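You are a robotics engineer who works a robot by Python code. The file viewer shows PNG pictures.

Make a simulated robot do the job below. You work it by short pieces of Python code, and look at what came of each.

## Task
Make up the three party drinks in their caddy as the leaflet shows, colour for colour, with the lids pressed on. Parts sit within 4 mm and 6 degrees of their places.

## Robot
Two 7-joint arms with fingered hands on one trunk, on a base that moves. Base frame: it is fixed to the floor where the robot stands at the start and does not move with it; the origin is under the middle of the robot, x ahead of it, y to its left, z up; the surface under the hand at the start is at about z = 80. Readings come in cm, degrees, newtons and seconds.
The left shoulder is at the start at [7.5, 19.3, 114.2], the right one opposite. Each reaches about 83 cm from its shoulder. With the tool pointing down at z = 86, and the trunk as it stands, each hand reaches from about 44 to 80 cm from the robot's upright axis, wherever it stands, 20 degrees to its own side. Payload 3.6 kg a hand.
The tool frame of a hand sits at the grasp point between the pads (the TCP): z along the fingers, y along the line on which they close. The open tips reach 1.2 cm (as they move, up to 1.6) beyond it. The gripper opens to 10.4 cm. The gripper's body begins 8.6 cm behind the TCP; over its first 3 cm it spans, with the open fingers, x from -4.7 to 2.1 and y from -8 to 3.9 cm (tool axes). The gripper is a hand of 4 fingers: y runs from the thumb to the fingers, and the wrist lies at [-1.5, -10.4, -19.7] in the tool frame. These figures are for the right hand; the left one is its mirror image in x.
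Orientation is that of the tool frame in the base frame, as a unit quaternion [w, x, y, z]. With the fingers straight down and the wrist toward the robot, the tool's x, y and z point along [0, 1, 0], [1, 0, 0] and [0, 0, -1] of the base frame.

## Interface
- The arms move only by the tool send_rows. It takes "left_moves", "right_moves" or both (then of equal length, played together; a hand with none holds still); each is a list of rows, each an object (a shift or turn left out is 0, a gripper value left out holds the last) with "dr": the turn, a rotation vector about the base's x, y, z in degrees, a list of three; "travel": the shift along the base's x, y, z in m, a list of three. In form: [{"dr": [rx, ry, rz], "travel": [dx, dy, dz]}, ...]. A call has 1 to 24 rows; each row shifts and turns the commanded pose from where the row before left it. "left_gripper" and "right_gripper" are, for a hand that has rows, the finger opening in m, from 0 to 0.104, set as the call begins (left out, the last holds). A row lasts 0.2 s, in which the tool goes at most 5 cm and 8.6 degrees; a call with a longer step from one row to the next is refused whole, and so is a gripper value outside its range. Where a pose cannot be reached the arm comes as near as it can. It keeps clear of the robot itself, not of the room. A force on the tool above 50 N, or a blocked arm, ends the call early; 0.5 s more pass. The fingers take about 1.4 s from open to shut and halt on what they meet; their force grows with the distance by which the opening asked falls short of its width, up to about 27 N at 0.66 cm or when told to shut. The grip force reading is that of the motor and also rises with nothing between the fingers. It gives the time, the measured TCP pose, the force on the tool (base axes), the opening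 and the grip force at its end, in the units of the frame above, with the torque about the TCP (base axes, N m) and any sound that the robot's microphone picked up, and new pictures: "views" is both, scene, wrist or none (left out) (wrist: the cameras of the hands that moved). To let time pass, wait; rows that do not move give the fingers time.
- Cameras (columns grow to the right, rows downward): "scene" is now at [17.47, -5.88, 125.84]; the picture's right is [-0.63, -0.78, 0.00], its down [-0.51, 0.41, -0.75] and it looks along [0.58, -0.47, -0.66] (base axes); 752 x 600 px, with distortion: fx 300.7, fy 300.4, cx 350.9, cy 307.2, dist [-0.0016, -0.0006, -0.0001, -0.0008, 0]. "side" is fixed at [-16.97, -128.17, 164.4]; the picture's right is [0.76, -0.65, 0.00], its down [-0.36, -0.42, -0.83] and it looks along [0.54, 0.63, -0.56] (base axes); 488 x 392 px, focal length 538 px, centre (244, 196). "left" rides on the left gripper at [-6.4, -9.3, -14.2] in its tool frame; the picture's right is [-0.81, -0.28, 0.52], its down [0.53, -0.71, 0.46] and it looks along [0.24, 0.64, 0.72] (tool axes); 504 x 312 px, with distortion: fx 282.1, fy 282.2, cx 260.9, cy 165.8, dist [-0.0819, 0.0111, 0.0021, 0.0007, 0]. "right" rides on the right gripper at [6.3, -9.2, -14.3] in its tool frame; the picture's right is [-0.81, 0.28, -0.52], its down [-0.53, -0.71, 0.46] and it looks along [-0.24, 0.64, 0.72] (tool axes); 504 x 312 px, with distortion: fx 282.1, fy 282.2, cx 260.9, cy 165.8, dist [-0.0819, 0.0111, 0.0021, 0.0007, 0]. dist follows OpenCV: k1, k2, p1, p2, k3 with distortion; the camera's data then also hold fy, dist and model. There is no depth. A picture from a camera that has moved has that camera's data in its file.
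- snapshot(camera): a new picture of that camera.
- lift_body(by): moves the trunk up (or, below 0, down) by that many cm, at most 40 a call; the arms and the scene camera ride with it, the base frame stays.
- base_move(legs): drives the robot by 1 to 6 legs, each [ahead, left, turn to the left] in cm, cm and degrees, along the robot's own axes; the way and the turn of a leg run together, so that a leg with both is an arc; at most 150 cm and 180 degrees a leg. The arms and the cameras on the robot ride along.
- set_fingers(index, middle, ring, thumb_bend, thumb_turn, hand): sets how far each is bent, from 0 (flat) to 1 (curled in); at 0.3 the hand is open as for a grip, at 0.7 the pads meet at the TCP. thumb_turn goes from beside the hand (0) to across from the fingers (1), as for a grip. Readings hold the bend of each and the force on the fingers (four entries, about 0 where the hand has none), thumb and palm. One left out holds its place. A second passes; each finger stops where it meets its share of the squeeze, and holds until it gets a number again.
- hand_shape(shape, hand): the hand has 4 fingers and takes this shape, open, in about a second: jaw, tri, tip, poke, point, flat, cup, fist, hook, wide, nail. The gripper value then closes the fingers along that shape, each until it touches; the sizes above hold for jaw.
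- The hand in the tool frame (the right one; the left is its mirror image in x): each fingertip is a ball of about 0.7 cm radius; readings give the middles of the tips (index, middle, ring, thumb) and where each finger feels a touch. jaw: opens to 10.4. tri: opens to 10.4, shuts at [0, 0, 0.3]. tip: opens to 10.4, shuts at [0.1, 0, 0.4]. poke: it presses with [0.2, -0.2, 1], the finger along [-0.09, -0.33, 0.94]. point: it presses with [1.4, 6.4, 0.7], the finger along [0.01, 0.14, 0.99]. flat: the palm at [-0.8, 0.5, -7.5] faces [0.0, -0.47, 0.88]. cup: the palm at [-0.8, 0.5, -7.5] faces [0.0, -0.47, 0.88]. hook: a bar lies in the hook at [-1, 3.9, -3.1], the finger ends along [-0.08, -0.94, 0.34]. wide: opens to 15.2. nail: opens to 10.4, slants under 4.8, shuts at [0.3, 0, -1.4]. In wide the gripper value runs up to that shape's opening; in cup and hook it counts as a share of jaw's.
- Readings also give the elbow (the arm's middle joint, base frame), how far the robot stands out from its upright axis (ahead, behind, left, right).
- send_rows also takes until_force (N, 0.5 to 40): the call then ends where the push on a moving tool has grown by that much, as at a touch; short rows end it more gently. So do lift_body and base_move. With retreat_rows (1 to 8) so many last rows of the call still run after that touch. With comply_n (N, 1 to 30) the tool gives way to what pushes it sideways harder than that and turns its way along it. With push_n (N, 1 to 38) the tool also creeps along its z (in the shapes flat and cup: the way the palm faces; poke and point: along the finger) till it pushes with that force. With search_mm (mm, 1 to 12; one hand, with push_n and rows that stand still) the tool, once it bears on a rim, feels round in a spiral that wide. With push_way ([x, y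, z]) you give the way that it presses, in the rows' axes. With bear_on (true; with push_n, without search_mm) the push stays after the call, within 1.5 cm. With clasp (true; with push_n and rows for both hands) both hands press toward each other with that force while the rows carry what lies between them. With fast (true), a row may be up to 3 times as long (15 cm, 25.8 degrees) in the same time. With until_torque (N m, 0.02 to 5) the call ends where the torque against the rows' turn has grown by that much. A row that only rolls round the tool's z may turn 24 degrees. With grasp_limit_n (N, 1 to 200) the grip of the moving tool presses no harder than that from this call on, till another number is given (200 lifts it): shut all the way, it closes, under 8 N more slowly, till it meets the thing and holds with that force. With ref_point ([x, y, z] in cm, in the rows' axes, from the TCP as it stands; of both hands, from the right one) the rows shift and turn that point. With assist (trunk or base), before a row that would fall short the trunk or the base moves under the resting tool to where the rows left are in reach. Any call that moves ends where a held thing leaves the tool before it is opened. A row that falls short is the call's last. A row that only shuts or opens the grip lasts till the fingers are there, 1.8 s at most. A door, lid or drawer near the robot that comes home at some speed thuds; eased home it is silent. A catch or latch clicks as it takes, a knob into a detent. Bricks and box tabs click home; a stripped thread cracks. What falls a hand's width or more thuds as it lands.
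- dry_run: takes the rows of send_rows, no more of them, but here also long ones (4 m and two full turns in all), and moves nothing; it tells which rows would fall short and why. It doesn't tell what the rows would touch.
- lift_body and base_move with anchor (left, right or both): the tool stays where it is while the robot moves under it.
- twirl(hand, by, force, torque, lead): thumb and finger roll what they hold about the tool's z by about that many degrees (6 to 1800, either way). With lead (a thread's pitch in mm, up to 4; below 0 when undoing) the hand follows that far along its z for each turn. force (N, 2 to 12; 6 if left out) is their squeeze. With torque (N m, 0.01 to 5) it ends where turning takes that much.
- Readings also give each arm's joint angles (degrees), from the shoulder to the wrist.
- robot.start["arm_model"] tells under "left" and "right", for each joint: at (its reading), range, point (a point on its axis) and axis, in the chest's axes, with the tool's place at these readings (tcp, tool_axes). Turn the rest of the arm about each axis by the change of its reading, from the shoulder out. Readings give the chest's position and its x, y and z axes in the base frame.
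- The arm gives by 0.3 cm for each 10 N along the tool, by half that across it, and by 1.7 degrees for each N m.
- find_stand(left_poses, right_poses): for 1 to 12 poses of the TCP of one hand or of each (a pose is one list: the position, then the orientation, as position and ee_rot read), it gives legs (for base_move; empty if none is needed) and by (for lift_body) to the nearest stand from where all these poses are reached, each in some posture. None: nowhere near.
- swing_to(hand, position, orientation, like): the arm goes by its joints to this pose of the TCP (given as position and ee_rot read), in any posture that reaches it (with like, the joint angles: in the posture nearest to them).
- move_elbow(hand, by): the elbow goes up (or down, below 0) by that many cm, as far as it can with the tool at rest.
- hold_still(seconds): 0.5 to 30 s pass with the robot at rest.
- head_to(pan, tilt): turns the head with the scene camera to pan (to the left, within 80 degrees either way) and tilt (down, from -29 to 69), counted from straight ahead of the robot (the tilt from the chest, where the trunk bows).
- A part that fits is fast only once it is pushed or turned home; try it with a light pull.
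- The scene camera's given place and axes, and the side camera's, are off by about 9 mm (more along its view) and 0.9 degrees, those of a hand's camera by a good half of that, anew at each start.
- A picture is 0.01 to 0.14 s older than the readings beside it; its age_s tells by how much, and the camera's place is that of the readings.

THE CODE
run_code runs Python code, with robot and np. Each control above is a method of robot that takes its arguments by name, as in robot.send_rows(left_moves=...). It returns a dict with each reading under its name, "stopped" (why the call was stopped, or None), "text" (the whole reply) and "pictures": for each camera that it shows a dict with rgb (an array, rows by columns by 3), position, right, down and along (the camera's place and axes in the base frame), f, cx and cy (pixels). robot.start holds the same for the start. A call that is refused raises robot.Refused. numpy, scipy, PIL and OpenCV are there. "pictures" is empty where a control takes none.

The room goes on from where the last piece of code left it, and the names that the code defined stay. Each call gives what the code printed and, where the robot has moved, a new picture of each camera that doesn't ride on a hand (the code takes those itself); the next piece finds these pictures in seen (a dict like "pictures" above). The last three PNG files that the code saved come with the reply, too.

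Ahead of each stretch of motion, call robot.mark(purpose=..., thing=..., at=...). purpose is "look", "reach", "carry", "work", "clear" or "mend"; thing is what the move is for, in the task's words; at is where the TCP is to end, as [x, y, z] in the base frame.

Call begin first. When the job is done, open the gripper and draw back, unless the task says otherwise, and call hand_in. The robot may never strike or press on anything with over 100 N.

Request:
begin()

```text
The code runs in /workdir/runs/start0.
time: 0.0
left_position: [56.48, -1.58, 106.9]
left_ee_rot: [0.0, 0.707, 0.707, -0.001]
left_wrist_force: [-1.2, -0.1, -0.1]
left_wrist_torque: [-0.01, -0.01, 0.0]
left_grip_width: 10.37
left_grip_force: 0.2
left_shape: jaw
left_bend: [0.3, 0.3, 0.3, 0.3, 0.97]
left_finger forces: [0.0, 0.0, 0.0, 0.0, 0.0, 0.0]
left_fingertips: [[-0.61, 5.83, 0.26], [1.12, 5.92, 0.39], [2.89, 6.04, -0.01], [0.03, -5.92, 0.2]]
left_joint angles: [105.2, 6.4, -46.4, 94.7, 34.2, -115.2, 53.4]
left_elbow: [38.04, 20.49, 108.27]
right_position: [29.8, -38.4, 105.48]
right_ee_rot: [0.0, 0.707, 0.707, 0.001]
right_wrist_force: [0.4, 0.4, -0.4]
right_wrist_torque: [-0.02, -0.03, 0.0]
right_grip_width: 10.37
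right_grip_force: 0.1
right_shape: jaw
right_bend: [0.3, 0.3, 0.3, 0.3, 0.97]
right_finger forces: [0.0, 0.0, 0.0, 0.1, 0.1, 0.0]
right_fingertips: [[0.65, 5.85, 0.25], [-1.09, 5.94, 0.46], [-2.78, 5.84, -0.02], [0.01, -5.88, 0.2]]
right_joint angles: [-8.3, 62.5, 84.4, 140.0, 91.3, -99.8, 23.0]
right_elbow: [0.35, -48.25, 104.73]
trunk travel left (down, up): [-37.5, 16.1]
robot x, y, heading: [0.22, -0.13, -0.3]
stands out: [64.2, 26.6, 27.3, 54.6]
chest position: [5.71, -0.04, 115.07]
chest axes: [[0.8653, 0.0, -0.5013], [0.0, 1.0, 0.0], [0.5013, 0.0, 0.8653]]
head pan, tilt: [-38.9, 41.3]
at 0 s; pictures: scene, side
```

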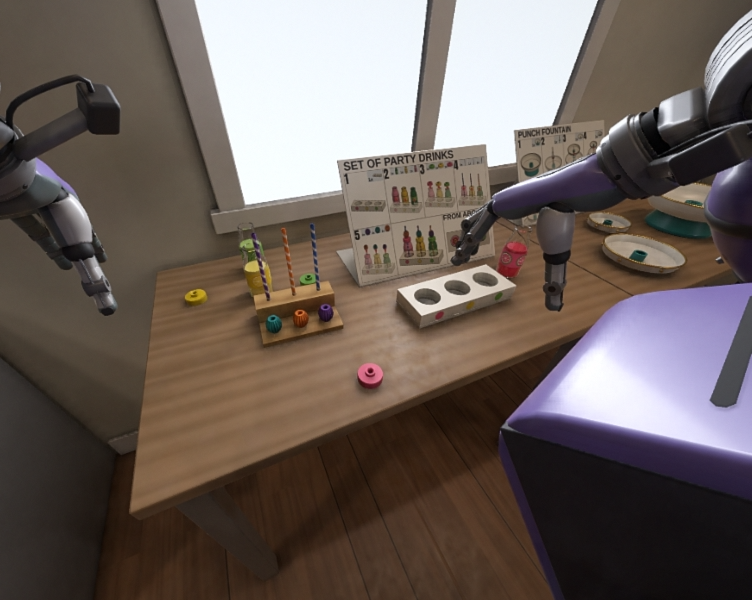

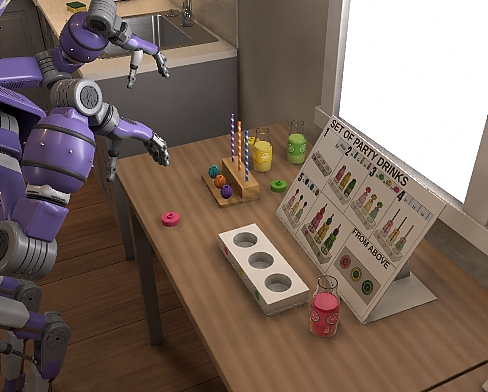

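```python
from PIL import Image
import cv2
print(robot.start.keys())
P=robot.start['pictures']
for k,v in P.items():
    print(k,{a:(b if a!='rgb' else b.shape) for a,b in v.items()})
def crop(p,box,s,name):
    im=Image.fromarray(p['rgb'] if isinstance(p,dict) else p).crop(box)
    im=im.resize((int(im.width*s),int(im.height*s)),Image.LANCZOS); im.save(name)
crop(P['scene'],(330,135,510,295),6,'a.png')
crop(P['side'],(270,105,450,335),5,'b.png')
crop(P['scene'],(170,200,400,400),5,'c.png')
print(robot.start['arm_model'])
```

```text
dict_keys(['stopped', 'text', 'time', 'left_position', 'left_ee_rot', 'left_wrist_force', 'left_wrist_torque', 'left_grip_width', 'left_grip_force', 'left_shape', 'left_bend', 'left_finger forces', 'left_fingertips', 'left_joint angles', 'left_elbow', 'right_position', 'right_ee_rot', 'right_wrist_force', 'right_wrist_torque', 'right_grip_width', 'right_grip_force', 'right_shape', 'right_bend', 'right_finger forces', 'right_fingertips', 'right_joint angles', 'right_elbow', 'trunk travel left (down, up)', 'robot x, y, heading', 'stands out', 'chest position', 'chest axes', 'head pan, tilt', 'pictures', 'arm_model'])
scene {'position': array([ 17.47,  -5.88, 125.84]), 'right': array([-0.628 , -0.7782,  0.    ]), 'down': array([-0.5136,  0.4144, -0.7513]), 'along': array([ 0.5847, -0.4718, -0.6599]), 'f': 300.7, 'cx': 350.9, 'cy': 307.2, 'fy': 300.4, 'dist': array([-0.0016, -0.0006, -0.0001, -0.0008,  0.    ]), 'model': 'radial', 'age_s': 0.044, 'rgb': (600, 752, 3)}
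right {'position': array([ 20.43, -32.08, 119.7 ]), 'right': array([ 0.2756, -0.81  ,  0.5177]), 'down': array([-0.7128, -0.5335, -0.4553]), 'along': array([ 0.645 , -0.2434, -0.7243]), 'f': 282.1, 'cx': 260.9, 'cy': 165.8, 'fy': 282.2, 'dist': array([-0.0819,  0.0111,  0.0021,  0.0007,  0.    ]), 'model': 'radial', 'age_s': 0.042, 'rgb': (312, 504, 3)}
left {'position': array([ 47.37,  -8.03, 121.24]), 'right': array([-0.2759, -0.8104, -0.5169]), 'down': array([-0.7124,  0.5334, -0.456 ]), 'along': array([ 0.6452,  0.2424, -0.7245]), 'f': 282.1, 'cx': 260.9, 'cy': 165.8, 'fy': 282.2, 'dist': array([-0.0819,  0.0111,  0.0021,  0.0007,  0.    ]), 'model': 'radial', 'age_s': 0.035, 'rgb': (312, 504, 3)}
side {'position': array([ -16.97, -128.17,  164.4 ]), 'right': array([ 0.7573, -0.6531,  0.    ]), 'down': array([-0.3627, -0.4205, -0.8316]), 'along': array([ 0.5431,  0.6298, -0.5553]), 'f': 538.5, 'cx': 244.0, 'cy': 196.0, 'age_s': 0.077, 'rgb': (392, 488, 3)}
{'left': {'at': [105.22, 6.43, -46.43, 94.74, 34.15, -115.17, 53.42], 'range': [[-66.0, 170.0], [-23.0, 147.0], [-147.0, 147.0], [2.0, 144.0], [-164.0, 164.0], [-115.0, 115.0], [-172.0, 172.0]], 'point': [[2.0, 12.46, 0.0], [2.0, 19.26, 0.0], [10.97, 20.31, 2.44], [31.62, 20.65, 10.14], [32.7, 14.11, 17.17], [29.15, -0.13, 30.14], [34.21, -0.13, 28.0]], 'axis': [[0.0, -1.0, 0.0], [-0.2625, 0.0, 0.9649], [-0.9589, -0.112, -0.2609], [0.2647, -0.6849, -0.6789], [0.1816, 0.7268, -0.6624], [-0.3126, -0.596, -0.7396], [-0.9211, -0.0001, 0.3894]], 'slides': [False, False, False, False, False, False, False], 'tcp': [48.07, -1.62, 18.31], 'tool_axes': [[0.0, 1.0, 0.0], [0.8653, 0.0, 0.5013], [0.5013, 0.0001, -0.8653]]}, 'right': {'at': [-8.34, 62.53, 84.36, 140.01, 91.32, -99.82, 22.98], 'range': [[-66.0, 170.0], [-23.0, 147.0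], [-147.0, 147.0], [2.0, 144.0], [-164.0, 164.0], [-115.0, 115.0], [-172.0, 172.0]], 'point': [[2.0, -12.46, 0.0], [2.0, -19.26, 0.0], [1.37, -27.57, -4.27], [0.57, -48.28, -11.74], [2.76, -47.42, -2.36], [6.59, -39.89, 15.31], [11.66, -39.89, 13.16]], 'axis': [[0.0, -1.0, 0.0], [-0.9894, 0.0, 0.145], [-0.0669, -0.8872, -0.4564], [-0.972, -0.0454, 0.2306], [0.196, 0.3847, 0.902], [0.152, -0.9206, 0.3597], [0.9211, 0.0, -0.3893]], 'slides': [False, False, False, False, False, False, False], 'tcp': [25.52, -38.39, 3.47], 'tool_axes': [[0.0, 1.0, -0.0001], [0.8653, 0.0001, 0.5013], [0.5013, -0.0001, -0.8653]]}}
at 0 s; pictures: a.png, b.png, c.png
```

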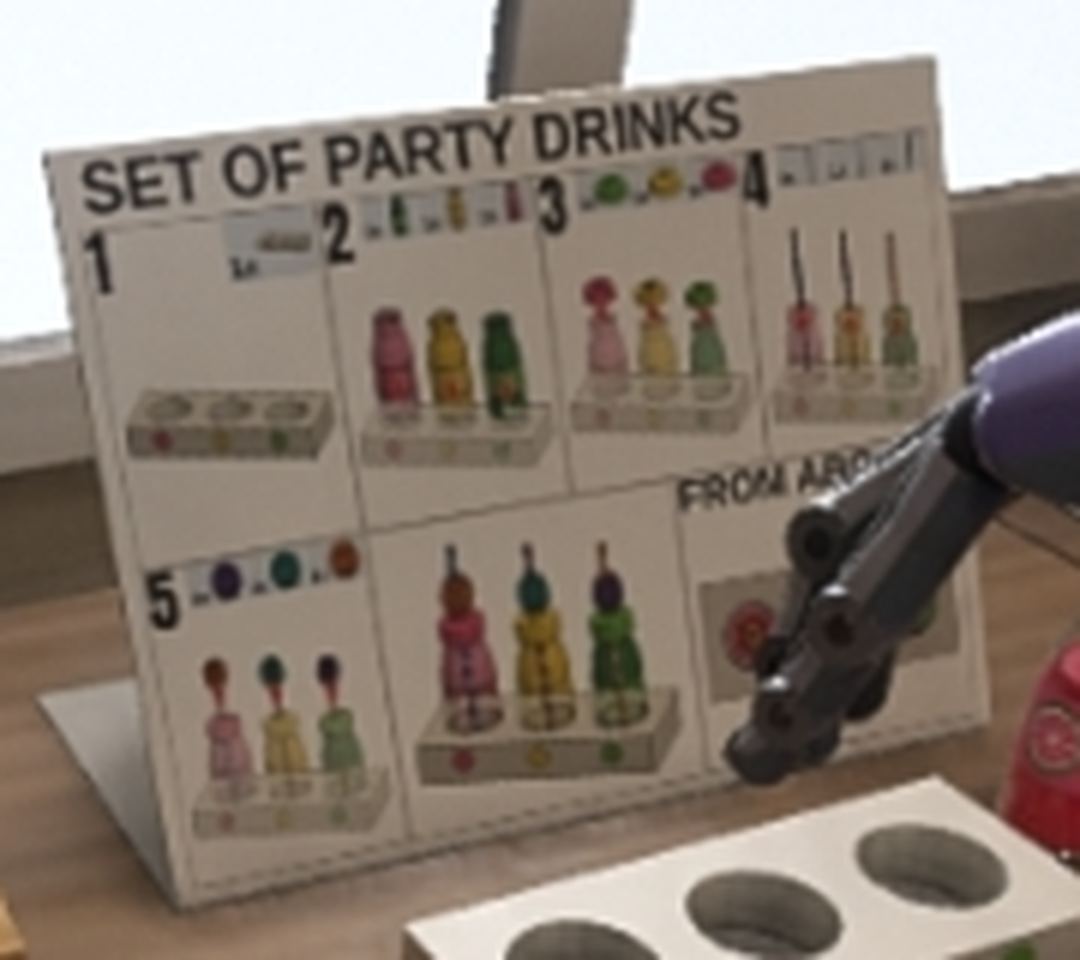

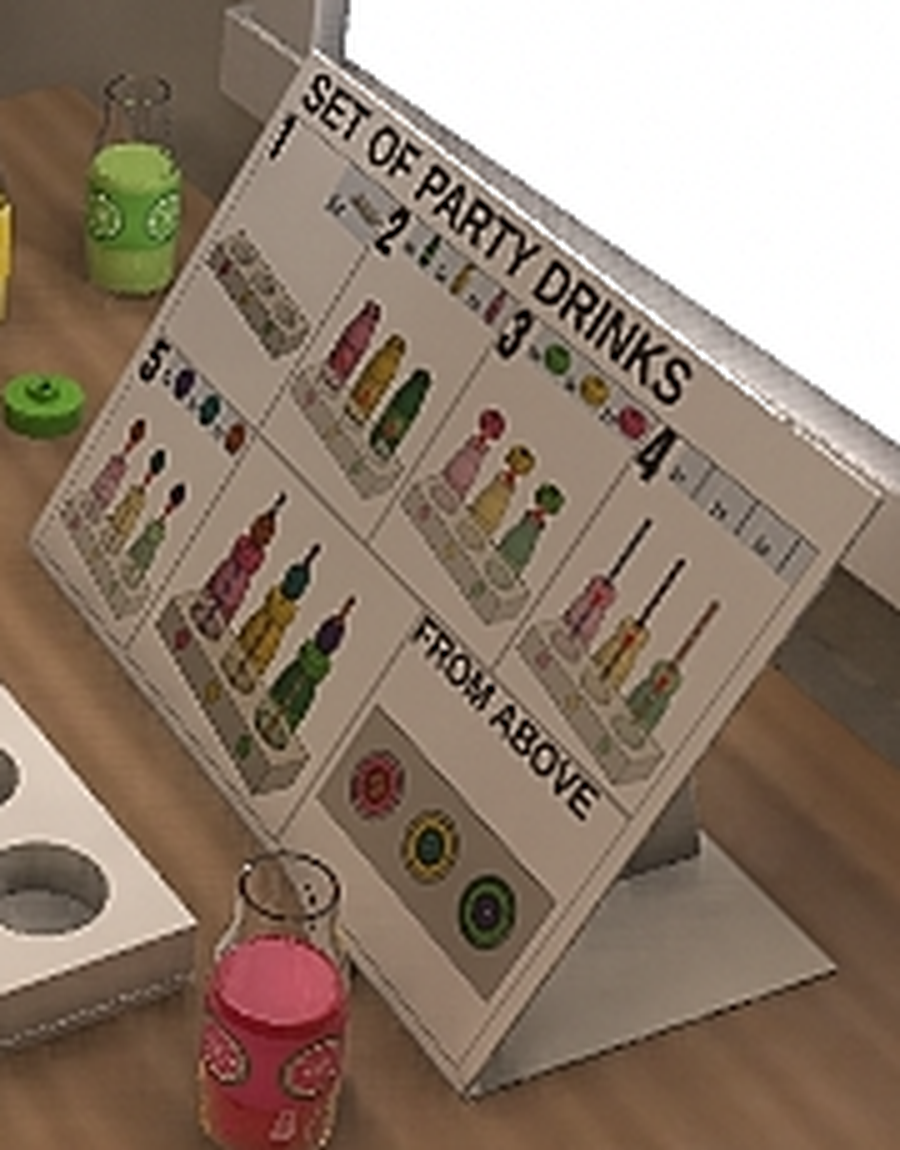

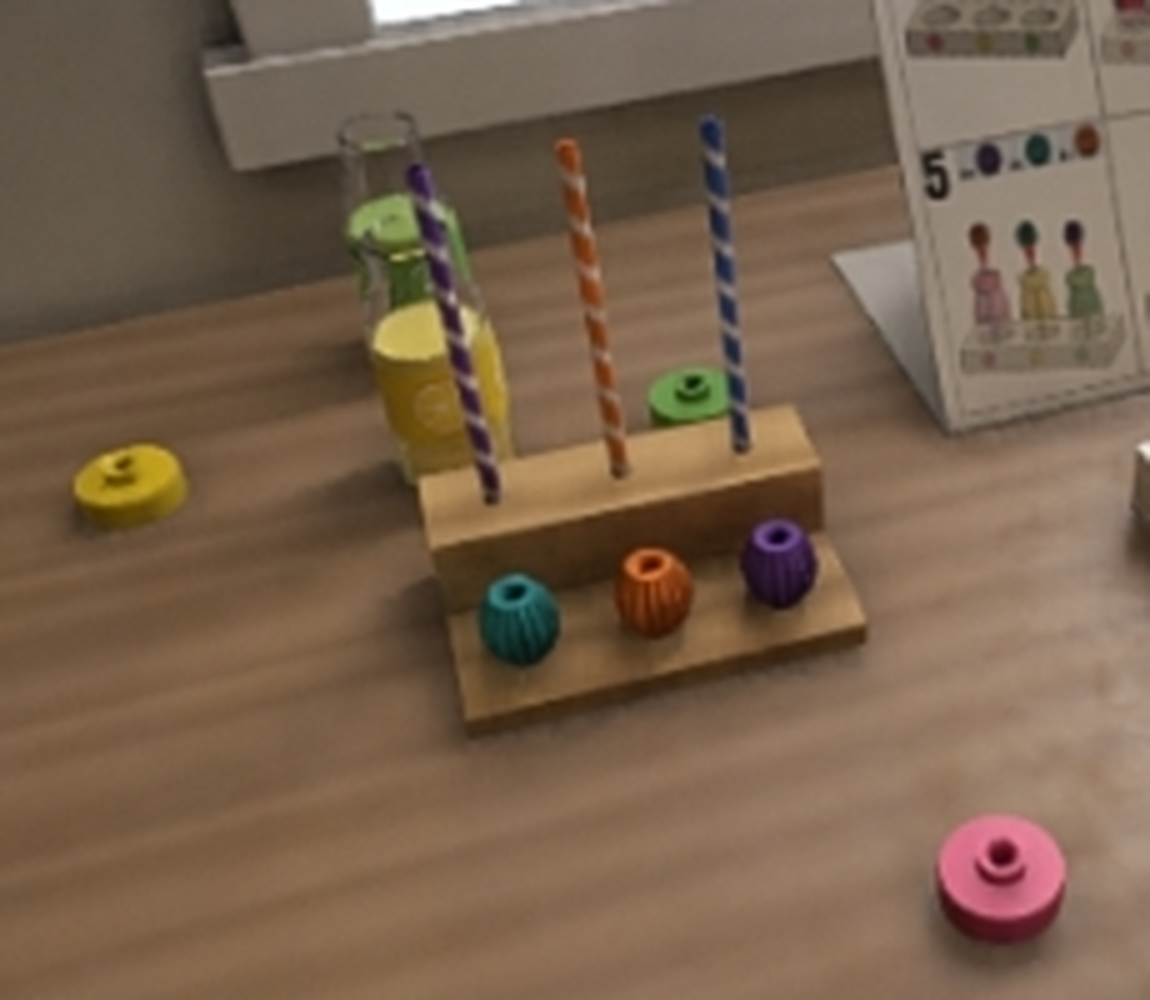

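```python
crop(P['left'],(0,0,504,312),2.5,'a.png')
crop(P['right'],(0,0,504,312),2.5,'b.png')
crop(P['side'],(150,100,350,350),5,'c.png')
```

```text
at 0 s; pictures: a.png, b.png, c.png
```

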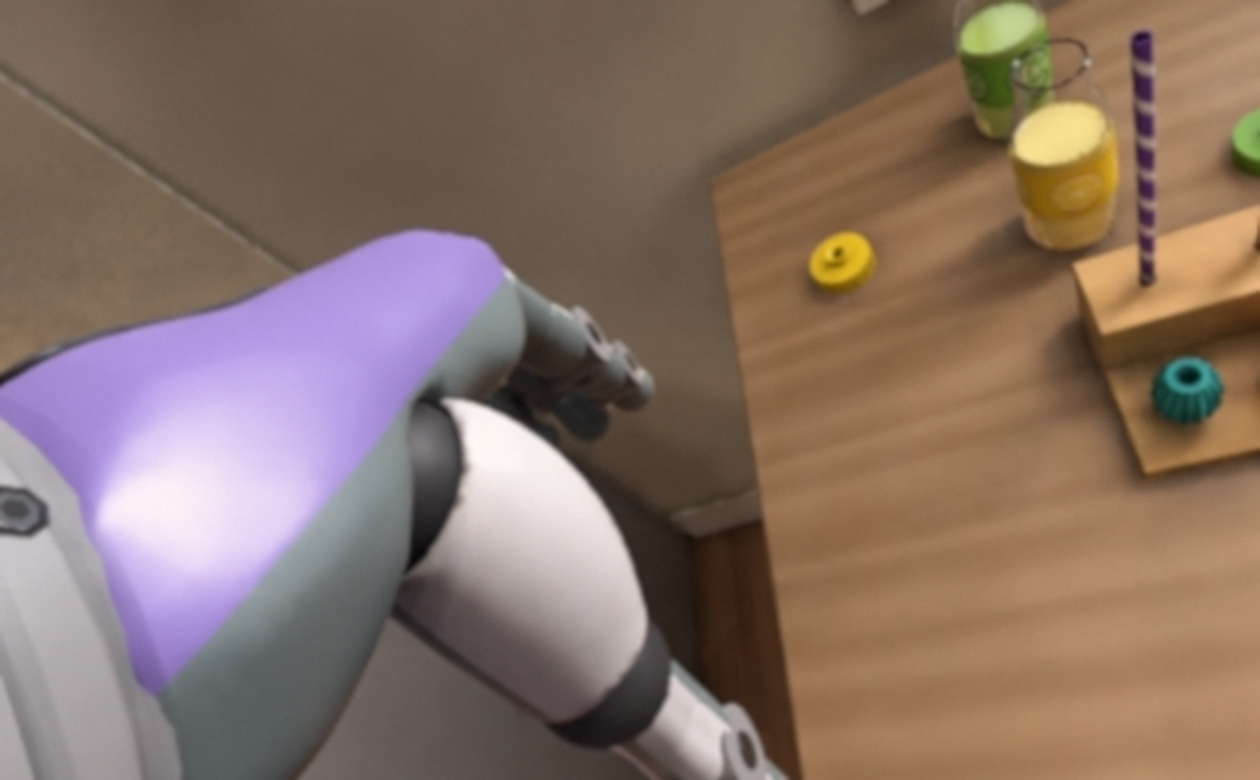

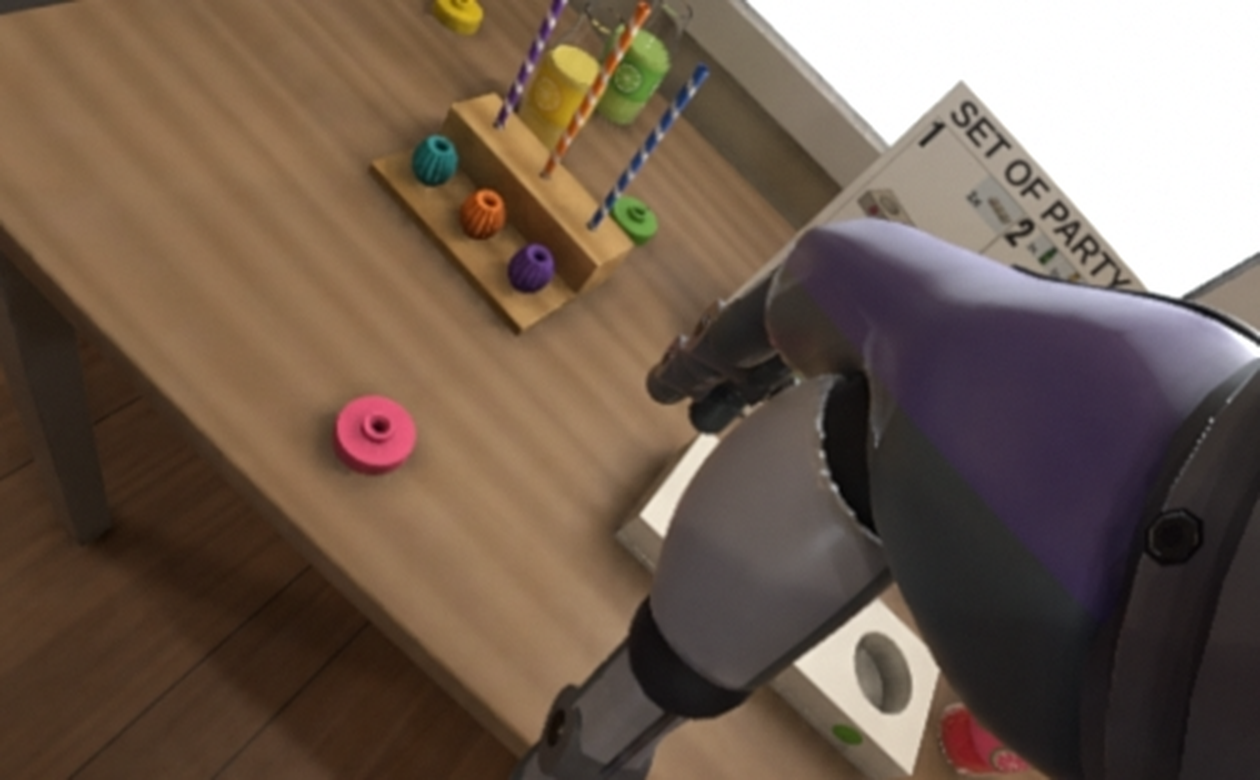

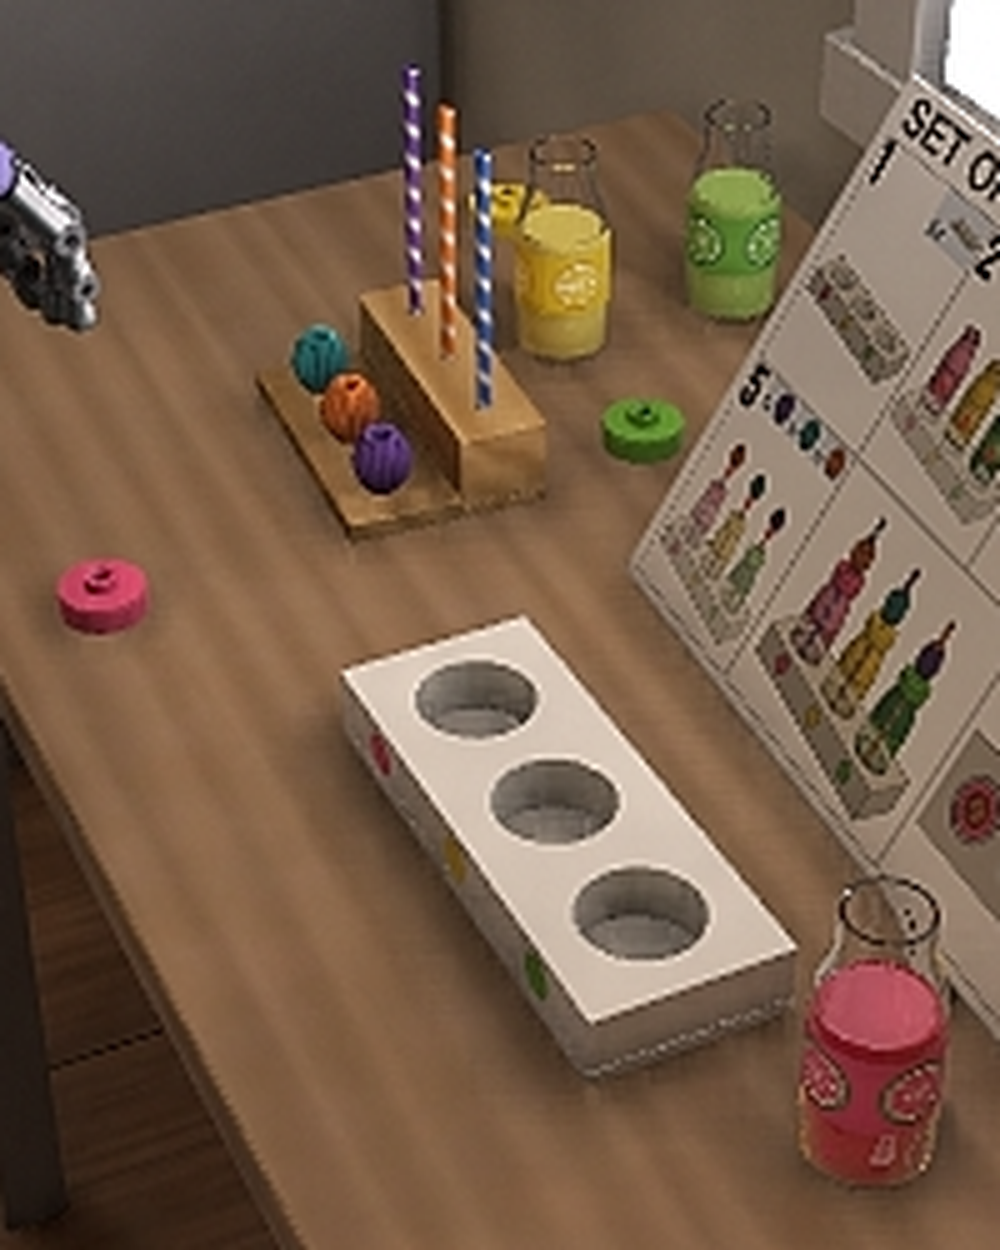

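```python
import copy
def avg(cam,n=6):
    ps=[robot.snapshot(camera=cam) for i in range(n)]
    ps=[p['pictures'][cam] for p in ps]
    q=dict(ps[-1]); q['rgb']=np.clip(np.mean([p['rgb'].astype(float) for p in ps],0)+.5,0,255).astype(np.uint8)
    return q
A={c:avg(c,8) for c in ['scene','side','left','right']}
def Kof(p): return np.array([[p['f'],0,p['cx']],[0,p.get('fy',p['f']),p['cy']],[0,0,1.]])
def Rof(p): return np.array([p['right'],p['down'],p['along']],float)
def ray(p,uv):
    d=np.array(p.get('dist',np.zeros(5)),float)
    xy=cv2.undistortPoints(np.array([[uv]],float),Kof(p),d)[0,0]
    v=Rof(p).T@np.array([xy[0],xy[1],1]); return np.array(p['position'],float),v/np.linalg.norm(v)
def proj(p,X):
    X=np.atleast_2d(np.array(X,float))
    Xc=(X-np.array(p['position']))@Rof(p).T
    uv,_=cv2.projectPoints(Xc,np.zeros(3),np.zeros(3),Kof(p),np.array(p.get('dist',np.zeros(5)),float))
    return uv[:,0,:]
def onz(p,uv,z):
    o,v=ray(p,uv); return o+v*(z-o[2])/v[2]
def tri(obs):
    M=np.zeros((3,3));b=np.zeros(3)
    for p,uv in obs:
        o,v=ray(p,uv);Q=np.eye(3)-np.outer(v,v);M+=Q;b+=Q@o
    X=np.linalg.solve(M,b)
    return X,[np.round(proj(p,X)[0]-np.array(uv),1) for p,uv in obs]
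crop(A['scene'],(395,160,495,270),10,'a.png')
crop(A['side'],(290,170,430,280),8,'b.png')
print(A['scene']['position'])
```

```text
[ 17.47  -5.88 125.84]
at 0 s; pictures: a.png, b.png
```

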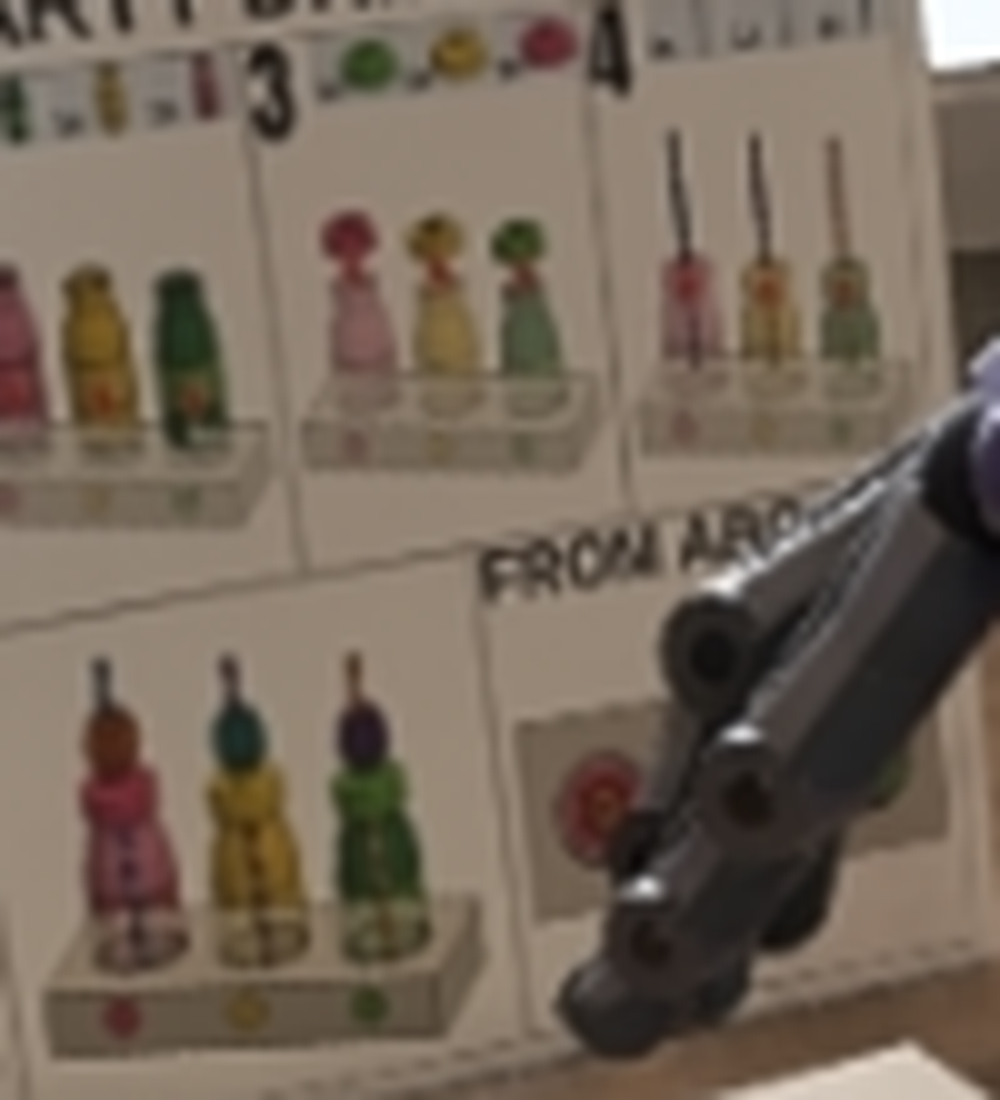

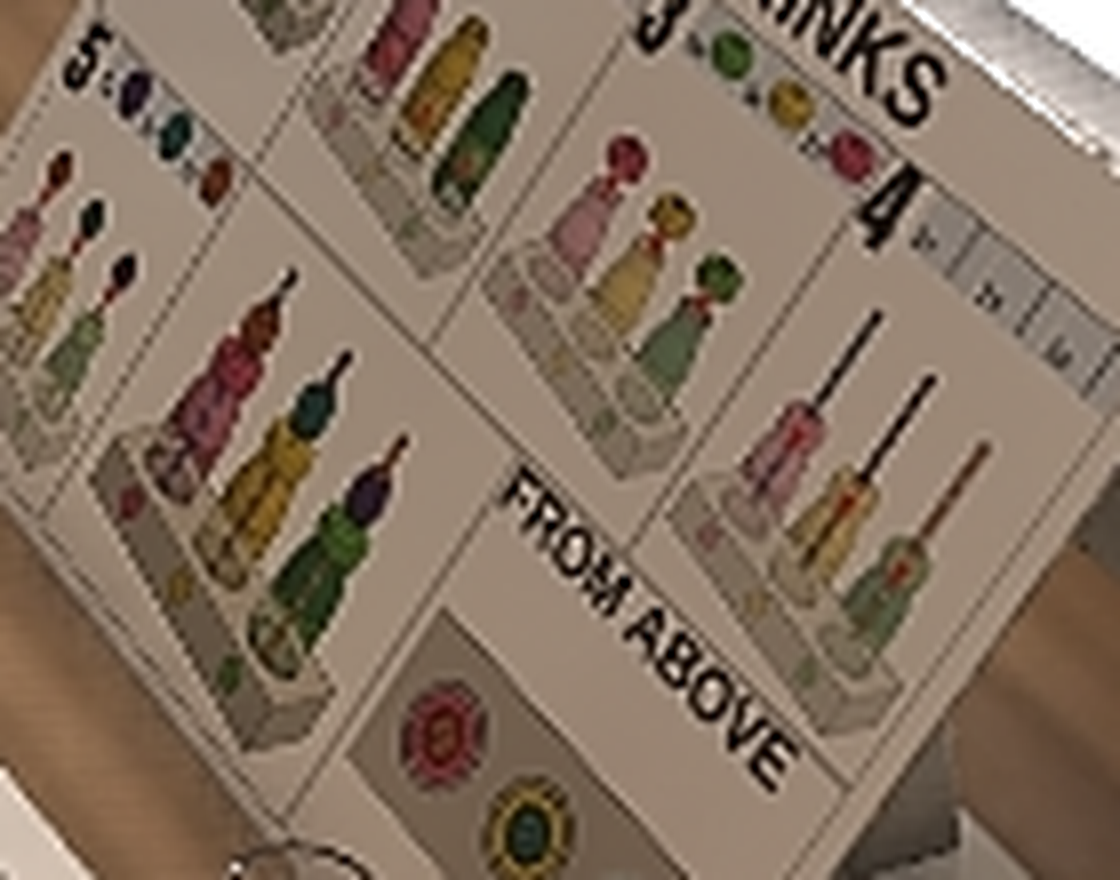

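```python
crop(A['scene'],(385,215,545,335),7,'a.png')
crop(A['scene'],(225,210,345,350),8,'b.png')
crop(A['side'],(210,110,320,220),9,'c.png')
```

```text
at 0 s; pictures: a.png, b.png, c.png
```

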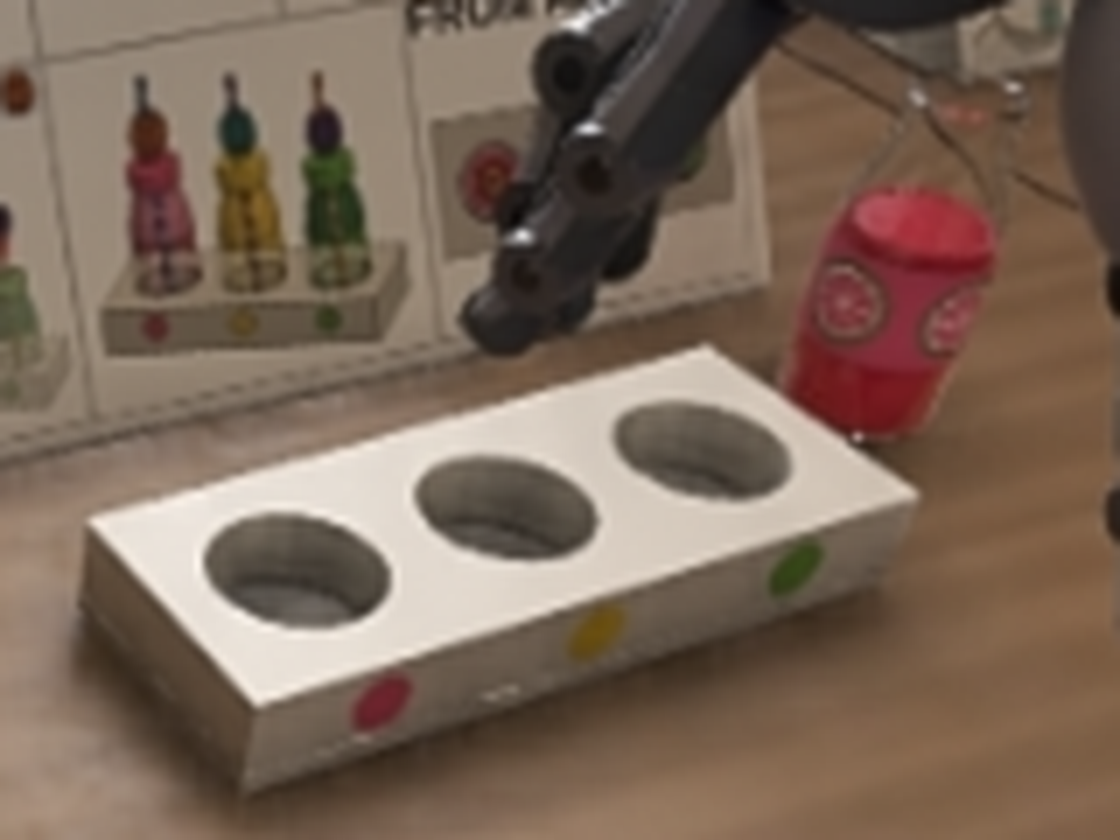

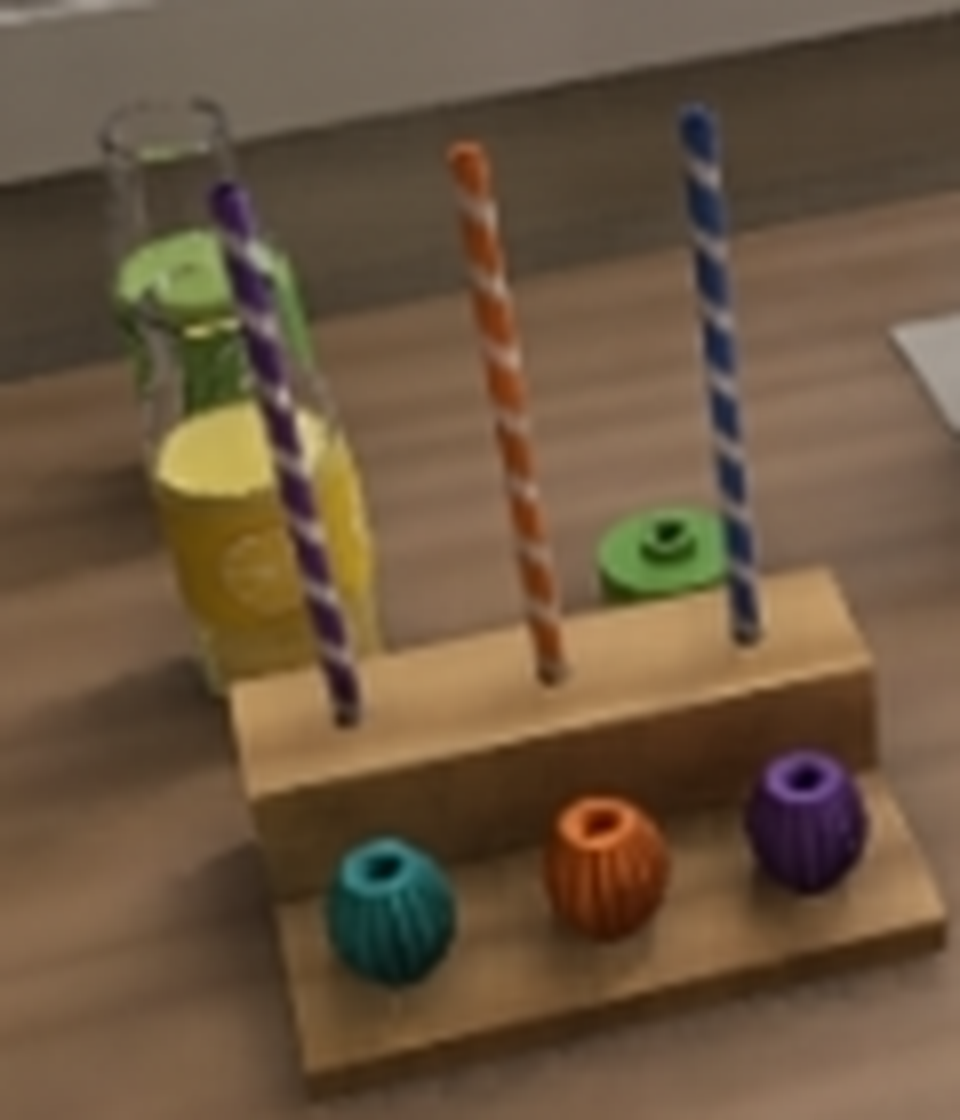

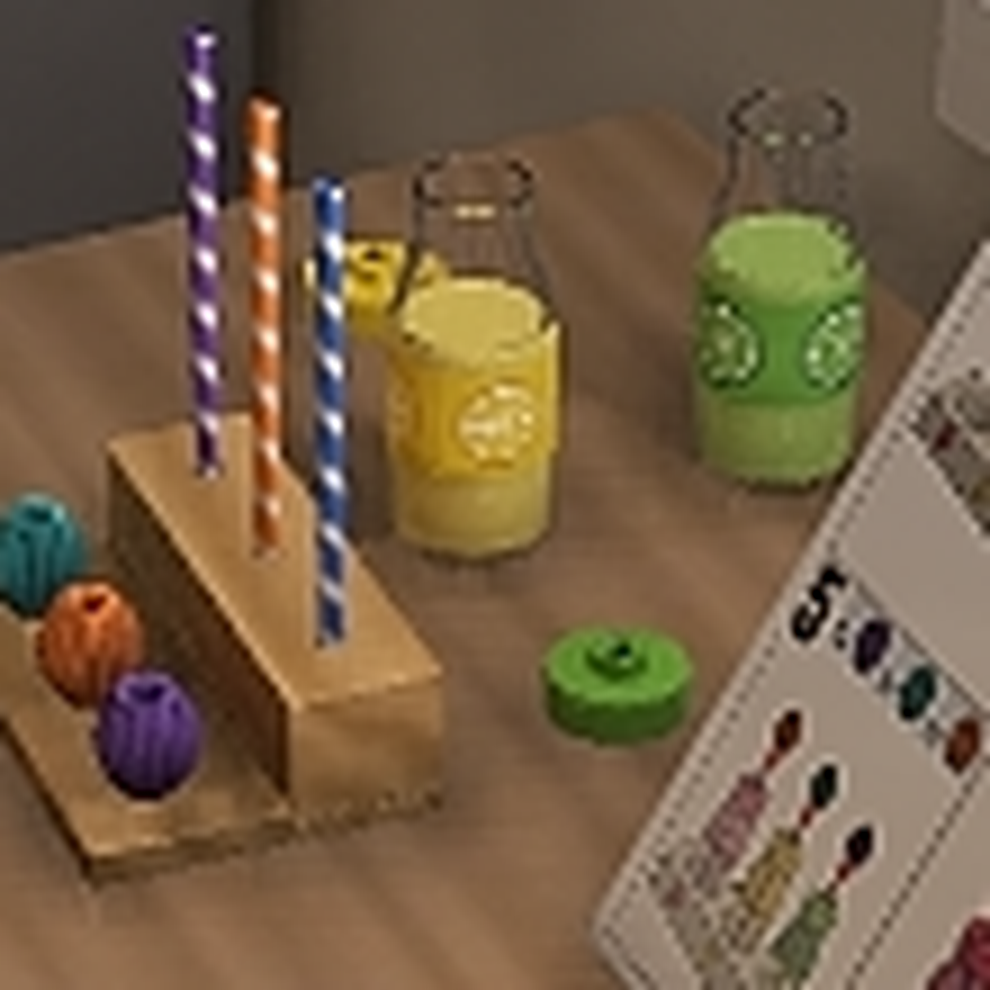

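```python
from scipy.optimize import least_squares
from scipy.spatial.transform import Rotation as Rot
OBS=[]  # (view name, point name, uv)
VIEWS={'scene0':('scene',A['scene']),'side':('side',A['side']),'left0':('left',A['left']),'right0':('right',A['right'])}
def add(view,box,s,d):
    for k,(u,v) in d.items(): OBS.append((view,k,np.array([box[0]+u/s-.5,box[1]+v/s-.5])))
add('scene0',(225,210),8,dict(sP_t=(228,192),sP_b=(346,716),sO_t=(466,152),sO_b=(551,675),sB_t=(697,115),sB_b=(745,635),bT=(381,866),bO=(601,822),bP=(804,777),lG=(668,531),rG=(165,130),rY=(196,298),k1=(230,686),k2=(252,799),k3=(873,662),k4=(828,567),k5=(307,1076),k6=(945,920)))
add('scene0',(170,200),5,dict(lP=(1002,852),lY=(121,464)))
add('scene0',(385,215),7,dict(hP=(298,570),hY=(507,507),hG=(703,450),c1=(257,706),c2=(88,523),c3=(706,345),c4=(918,493),c1b=(245,795),rP=(967,92),dG=(796,568),dY=(598,632),dP=(383,702),f3=(769,283)))
add('scene0',(330,135),6,dict(f1=(48,155),f2=(933,57),f0=(181,908)))
add('side',(210,110),9,dict(sP_t=(201,33),sP_b=(208,470),sO_t=(264,103),sO_b=(266,550),sB_t=(330,185),sB_b=(332,640),bT=(36,512),bO=(92,601),bP=(147,690),lG=(617,650),lY=(375,257),rY=(474,185),rG=(788,115),k2=(108,441),k3=(290,705),k4=(441,670),k6=(92,860)))
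add('side',(150,100),5,dict(lP=(101,573),rP=(889,910),hP=(476,699),hY=(555,801),hG=(641,913),c1=(343,672),c2=(524,617),c3=(796,947),c4=(593,1022),c4b=(591,1078),dP=(380,754),dY=(454,859),dG=(536,976),k5=(256,378)))
add('side',(270,105),5,dict(f1=(316,50),f2=(882,492),f3=(470,1098),f0=(30,545)))
add('right0',(0,0),2.5,dict(sP_b=(500,125),sO_t=(645,6),sO_b=(546,175),sB_t=(703,69),sB_b=(594,226),bT=(437,145),bO=(486,200),bP=(538,255),lP=(379,425),lG=(637,212),hG=(883,673),dG=(847,734),f1=(961,81),k5=(371,164),k6=(521,330),k2=(452,104),k3=(601,266),k1=(494,93)))
add('left0',(0,0),2.5,dict(sP_t=(1142,38),sP_b=(1147,281),bT=(1189,373),lY=(838,252),rY=(1051,61),k1=(1074,264),k2=(1102,335),k5=(1147,472)))
def corr(p,x):
    q=dict(p);R=Rof(p)
    R2=Rot.from_rotvec(np.radians(x[3:6])).as_matrix()@R
    q['right'],q['down'],q['along']=R2;q['position']=np.array(p['position'])+R.T@x[:3]
    return q
CAMS=['scene','side','left','right']
SIG={'scene':[.5,.5,.7,.55,.55,.55],'side':[.5,.5,.7,.55,.55,.55],'left':[.3,.3,.4,.3,.3,.3],'right':[.3,.3,.4,.3,.3,.3]}
def ba(extra=None,verbose=True):
    names=sorted({k for v,k,uv in OBS if sum(1 for a,b,c in OBS if b==k)>=2})
    X0=[tri([(VIEWS[v][1],uv) for v,k,uv in OBS if k==n])[0] for n in names]
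    def res(x):
        cx={c:x[6*i:6*i+6] for i,c in enumerate(CAMS)}
        X=dict(zip(names,x[24:].reshape(-1,3)))
        r=[cx[c]/SIG[c] for c in CAMS]
        for v,(c,p) in VIEWS.items():
            o=[(k,uv) for vv,k,uv in OBS if vv==v and k in X]
            if not o: continue
            r.append(((proj(corr(p,cx[c]),[X[k] for k,uv in o])-np.array([uv for k,uv in o]))/.5).ravel())
        for grp in [['hP','hY','hG','c1','c2','c3','c4'],['sP_b','sO_b','sB_b','k1','k2','k3','k4'],['lP','lY','lG'],['rP','rY','rG'],['bT','bO','bP'],['f0','f3']]:
            z=np.array([X[k][2] for k in grp if k in X]); r.append((z-z.mean())/.05)
        if extra: r.append(extra(cx,X))
        return np.concatenate(r)
    s=least_squares(res,np.concatenate([np.zeros(24),np.ravel(X0)]),loss='soft_l1',f_scale=2)
    cx={c:s.x[6*i:6*i+6] for i,c in enumerate(CAMS)};X=dict(zip(names,s.x[24:].reshape(-1,3)))
    if verbose:
        for c in CAMS: print(c,np.round(cx[c],2))
        for n in names: print(n,np.round(X[n],2),[(v,np.round(proj(corr(VIEWS[v][1],cx[VIEWS[v][0]]),X[n])[0]-uv,1).tolist()) for v,k,uv in OBS if k==n])
    return cx,X
CX,X=ba()
```

```text
scene [ 0.17  0.04  0.6  -0.92  0.36 -0.19]
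side [-0.05  0.18  0.31  0.37  0.16 -0.41]
left [-0.28  0.25  0.21  0.3   0.11 -0.14]
right [ 0.43  0.04 -0.14  0.04 -0.12 -0.27]
bO [ 60.66 -26.81  84.64] [('scene0', [-0.4, 0.2]), ('side', [-0.8, -0.1]), ('right0', [0.8, 0.1])]
bP [ 58.84 -31.95  84.64] [('scene0', [-0.1, 0.0]), ('side', [-0.2, -0.1]), ('right0', [0.2, 0.1])]
bT [ 62.72 -21.72  84.66] [('scene0', [-0.1, -0.1]), ('side', [-0.0, 0.1]), ('right0', [1.5, 0.0]), ('left0', [-0.2, 0.7])]
c1 [ 44.76 -46.24  83.96] [('scene0', [0.0, -0.3]), ('side', [-0.2, -0.1])]
c2 [ 54.2  -48.77  83.97] [('scene0', [0.0, -0.2]), ('side', [-0.1, 0.0])]
c3 [ 47.42 -73.7   83.99] [('scene0', [-0.0, 0.4]), ('side', [0.2, 0.0])]
c4 [ 37.96 -71.21  83.97] [('scene0', [-0.1, -0.1]), ('side', [-0.1, 0.1])]
dG [ 39.08 -66.53  82.43] [('scene0', [-0.1, 0.0]), ('side', [0.0, -0.1]), ('right0', [0.0, 0.1])]
dP [ 43.39 -50.76  82.42] [('scene0', [0.0, 0.1]), ('side', [0.1, -0.1])]
dY [ 41.21 -58.66  82.46] [('scene0', [0.0, 0.0]), ('side', [0.0, -0.0])]
f0 [ 64.18 -46.02  80.52] [('scene0', [-0.0, -0.1]), ('side', [-0.1, 0.1])]
f1 [ 78.24 -50.64 106.32] [('scene0', [-0.4, -0.1]), ('side', [-0.2, 0.0]), ('right0', [0.2, 0.3])]
f2 [ 65.06 -90.08 106.49] [('scene0', [-0.1, -0.2]), ('side', [-0.0, 0.1])]
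f3 [ 51.1  -85.78  80.52] [('scene0', [-0.1, -0.1]), ('side', [-0.0, 0.1])]
hG [ 43.87 -67.88  83.98] [('scene0', [-0.2, -0.1]), ('side', [-0.1, 0.2]), ('right0', [0.0, 0.0])]
hP [ 48.2  -52.11  83.97] [('scene0', [-0.0, -0.0]), ('side', [-0.0, 0.0])]
hY [ 46.06 -60.02  83.97] [('scene0', [-0.0, -0.0]), ('side', [-0.0, 0.0])]
k1 [ 71.5  -21.79  85.03] [('scene0', [-0.1, 0.0]), ('right0', [0.1, -0.1]), ('left0', [0.1, 0.0])]
k2 [ 66.88 -20.14  85.01] [('scene0', [-0.6, -0.2]), ('side', [-0.2, 0.0]), ('right0', [-0.8, 0.2]), ('left0', [0.4, -0.6])]
k3 [ 61.23 -36.09  85.04] [('scene0', [0.3, -0.1]), ('side', [0.5, 0.0]), ('right0', [-0.6, -0.1])]
k4 [ 65.72 -37.65  85.04] [('scene0', [-0.1, 0.1]), ('side', [0.1, 0.2])]
k5 [ 60.82 -18.07  80.99] [('scene0', [0.4, -0.0]), ('side', [0.4, -0.4]), ('right0', [0.0, 0.0]), ('left0', [-0.1, 0.3])]
k6 [ 55.2 -33.8  81. ] [('scene0', [0.2, 0.2]), ('side', [0.1, 0.1]), ('right0', [0.0, -0.3])]
lG [ 73.74 -37.    82.16] [('scene0', [0.0, 0.6]), ('side', [-0.0, -0.1]), ('right0', [0.4, -0.2])]
lP [ 41.9  -29.68  82.16] [('scene0', [0.0, 0.2]), ('side', [-0.1, 0.0]), ('right0', [0.2, -0.1])]
lY [ 85.34 -12.4   82.16] [('scene0', [-0.2, 0.0]), ('side', [-0.1, 0.0]), ('left0', [0.1, -0.1])]
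rG [ 88.45 -29.31  92.88] [('scene0', [-0.1, -0.2]), ('side', [-0.1, 0.4])]
rP [ 44.48 -80.62  92.87] [('scene0', [0.3, 0.3]), ('side', [0.2, -0.3])]
rY [ 77.82 -25.84  92.88] [('scene0', [1.2, -0.4]), ('side', [0.2, -0.5]), ('left0', [-0.3, 0.6])]
sB_b [ 64.59 -34.1   85.03] [('scene0', [0.3, -0.3]), ('side', [0.4, -0.2]), ('right0', [-0.7, 0.1])]
sB_t [ 64.5  -34.04 100.41] [('scene0', [-0.0, 0.4]), ('side', [-0.1, 0.0]), ('right0', [0.3, -0.2])]
sO_b [ 66.4  -28.91  85.04] [('scene0', [0.2, -0.2]), ('side', [0.5, 0.1]), ('right0', [-0.6, 0.0])]
sO_t [ 66.4  -28.89 100.42] [('scene0', [-0.1, -0.1]), ('side', [-0.1, 0.2]), ('right0', [0.0, -0.0])]
sP_b [ 68.22 -23.73  85.02] [('scene0', [0.4, 0.1]), ('side', [0.1, -0.1]), ('right0', [-1.0, -0.1]), ('left0', [0.0, -0.5])]
sP_t [ 68.2  -23.76 100.28] [('scene0', [-0.1, 0.3]), ('side', [-0.2, 0.3]), ('left0', [-0.0, -0.2])]
at 0 s; pictures: none, as the robot has not moved
```

```python
def C(p,cam): return corr(p,CX[cam])
sc=C(A['scene'],'scene');sd=C(A['side'],'side');rt=C(A['right'],'right');lf=C(A['left'],'left')
from PIL import ImageDraw
def circ(c,r,z=None,n=60):
    t=np.linspace(0,2*np.pi,n);c=np.array(c,float)
    return np.c_[c[0]+r*np.cos(t),c[1]+r*np.sin(t),np.full(n,c[2] if z is None else z)]
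def over(p,box,s,curves,name=None,pts=()):
    im=Image.fromarray(p['rgb']).crop(box);im=im.resize((int(im.width*s),int(im.height*s)),Image.BICUBIC)
    d=ImageDraw.Draw(im)
    for c in curves:
        uv=(proj(p,c)+.5-np.array(box[:2]))*s
        d.line([tuple(x) for x in uv],fill=(0,255,255),width=1)
    for q in pts:
        u,v=(proj(p,q)[0]+.5-np.array(box[:2]))*s
        d.line([(u-5,v),(u+5,v)],fill=(255,0,0));d.line([(u,v-5),(u,v+5)],fill=(255,0,0))
    if name: im.save(name)
    return im
def mosaic(ims,name,cols=None):
    cols=cols or len(ims)
    w=max(i.width for i in ims);h=max(i.height for i in ims);rows=(len(ims)+cols-1)//cols
    M=Image.new('RGB',(w*cols,h*rows))
    for k,i in enumerate(ims): M.paste(i,((k%cols)*w,(k//cols)*h))
    M.save(name)
def around(p,Xp,w,h=None):
    h=h or w
    u,v=proj(p,Xp)[0];return (int(u-w/2),int(v-h/2),int(u-w/2)+w,int(v-h/2)+h)
zt=80.3
bot=lambda c:[circ(c,1.8,92.88),circ(c,2.5,zt),circ(c,2.5,88.3)]
mosaic([over(sd,around(sd,X['rP']-[0,0,6],50,80),10,bot(X['rP'])),over(sc,around(sc,X['rP']-[0,0,6],50,80),10,bot(X['rP'])),over(lf,around(lf,X['rY']-[0,0,6],72,114),7,bot(X['rY']))],'a.png')
lid=lambda c:[circ(c,2.1,81.7),circ(c,2.1,zt),circ(c,.4)]
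mosaic([over(sd,around(sd,X['lP'],40),12,lid(X['lP'])),over(sc,around(sc,X['lP'],40),12,lid(X['lP'])),over(rt,around(rt,X['lP'],48),10,lid(X['lP'])),
 over(sd,around(sd,X['hG'],40),12,[circ(X['hG'],2.8),circ(X['hG'],2.8,81)]),over(sc,around(sc,X['hP'],40),12,[circ(X['hP'],2.8),circ(X['hP'],2.8,81)]),over(rt,around(rt,X['hG'],48),10,[circ(X['hG'],2.8),circ(X['hG'],2.8,81)])],'b.png',3)
bead=lambda c:[circ(c,.4),circ(c,1.45,82.9),circ(c,.8,81)]
mosaic([over(sd,around(sd,X['bP'],40),12,bead(X['bP'])),over(sc,around(sc,X['bP'],40),12,bead(X['bP'])),over(lf,around(lf,X['bT'],48),10,bead(X['bT']))],'c.png',3)
```

```text
at 0 s; pictures: a.png, b.png, c.png
```

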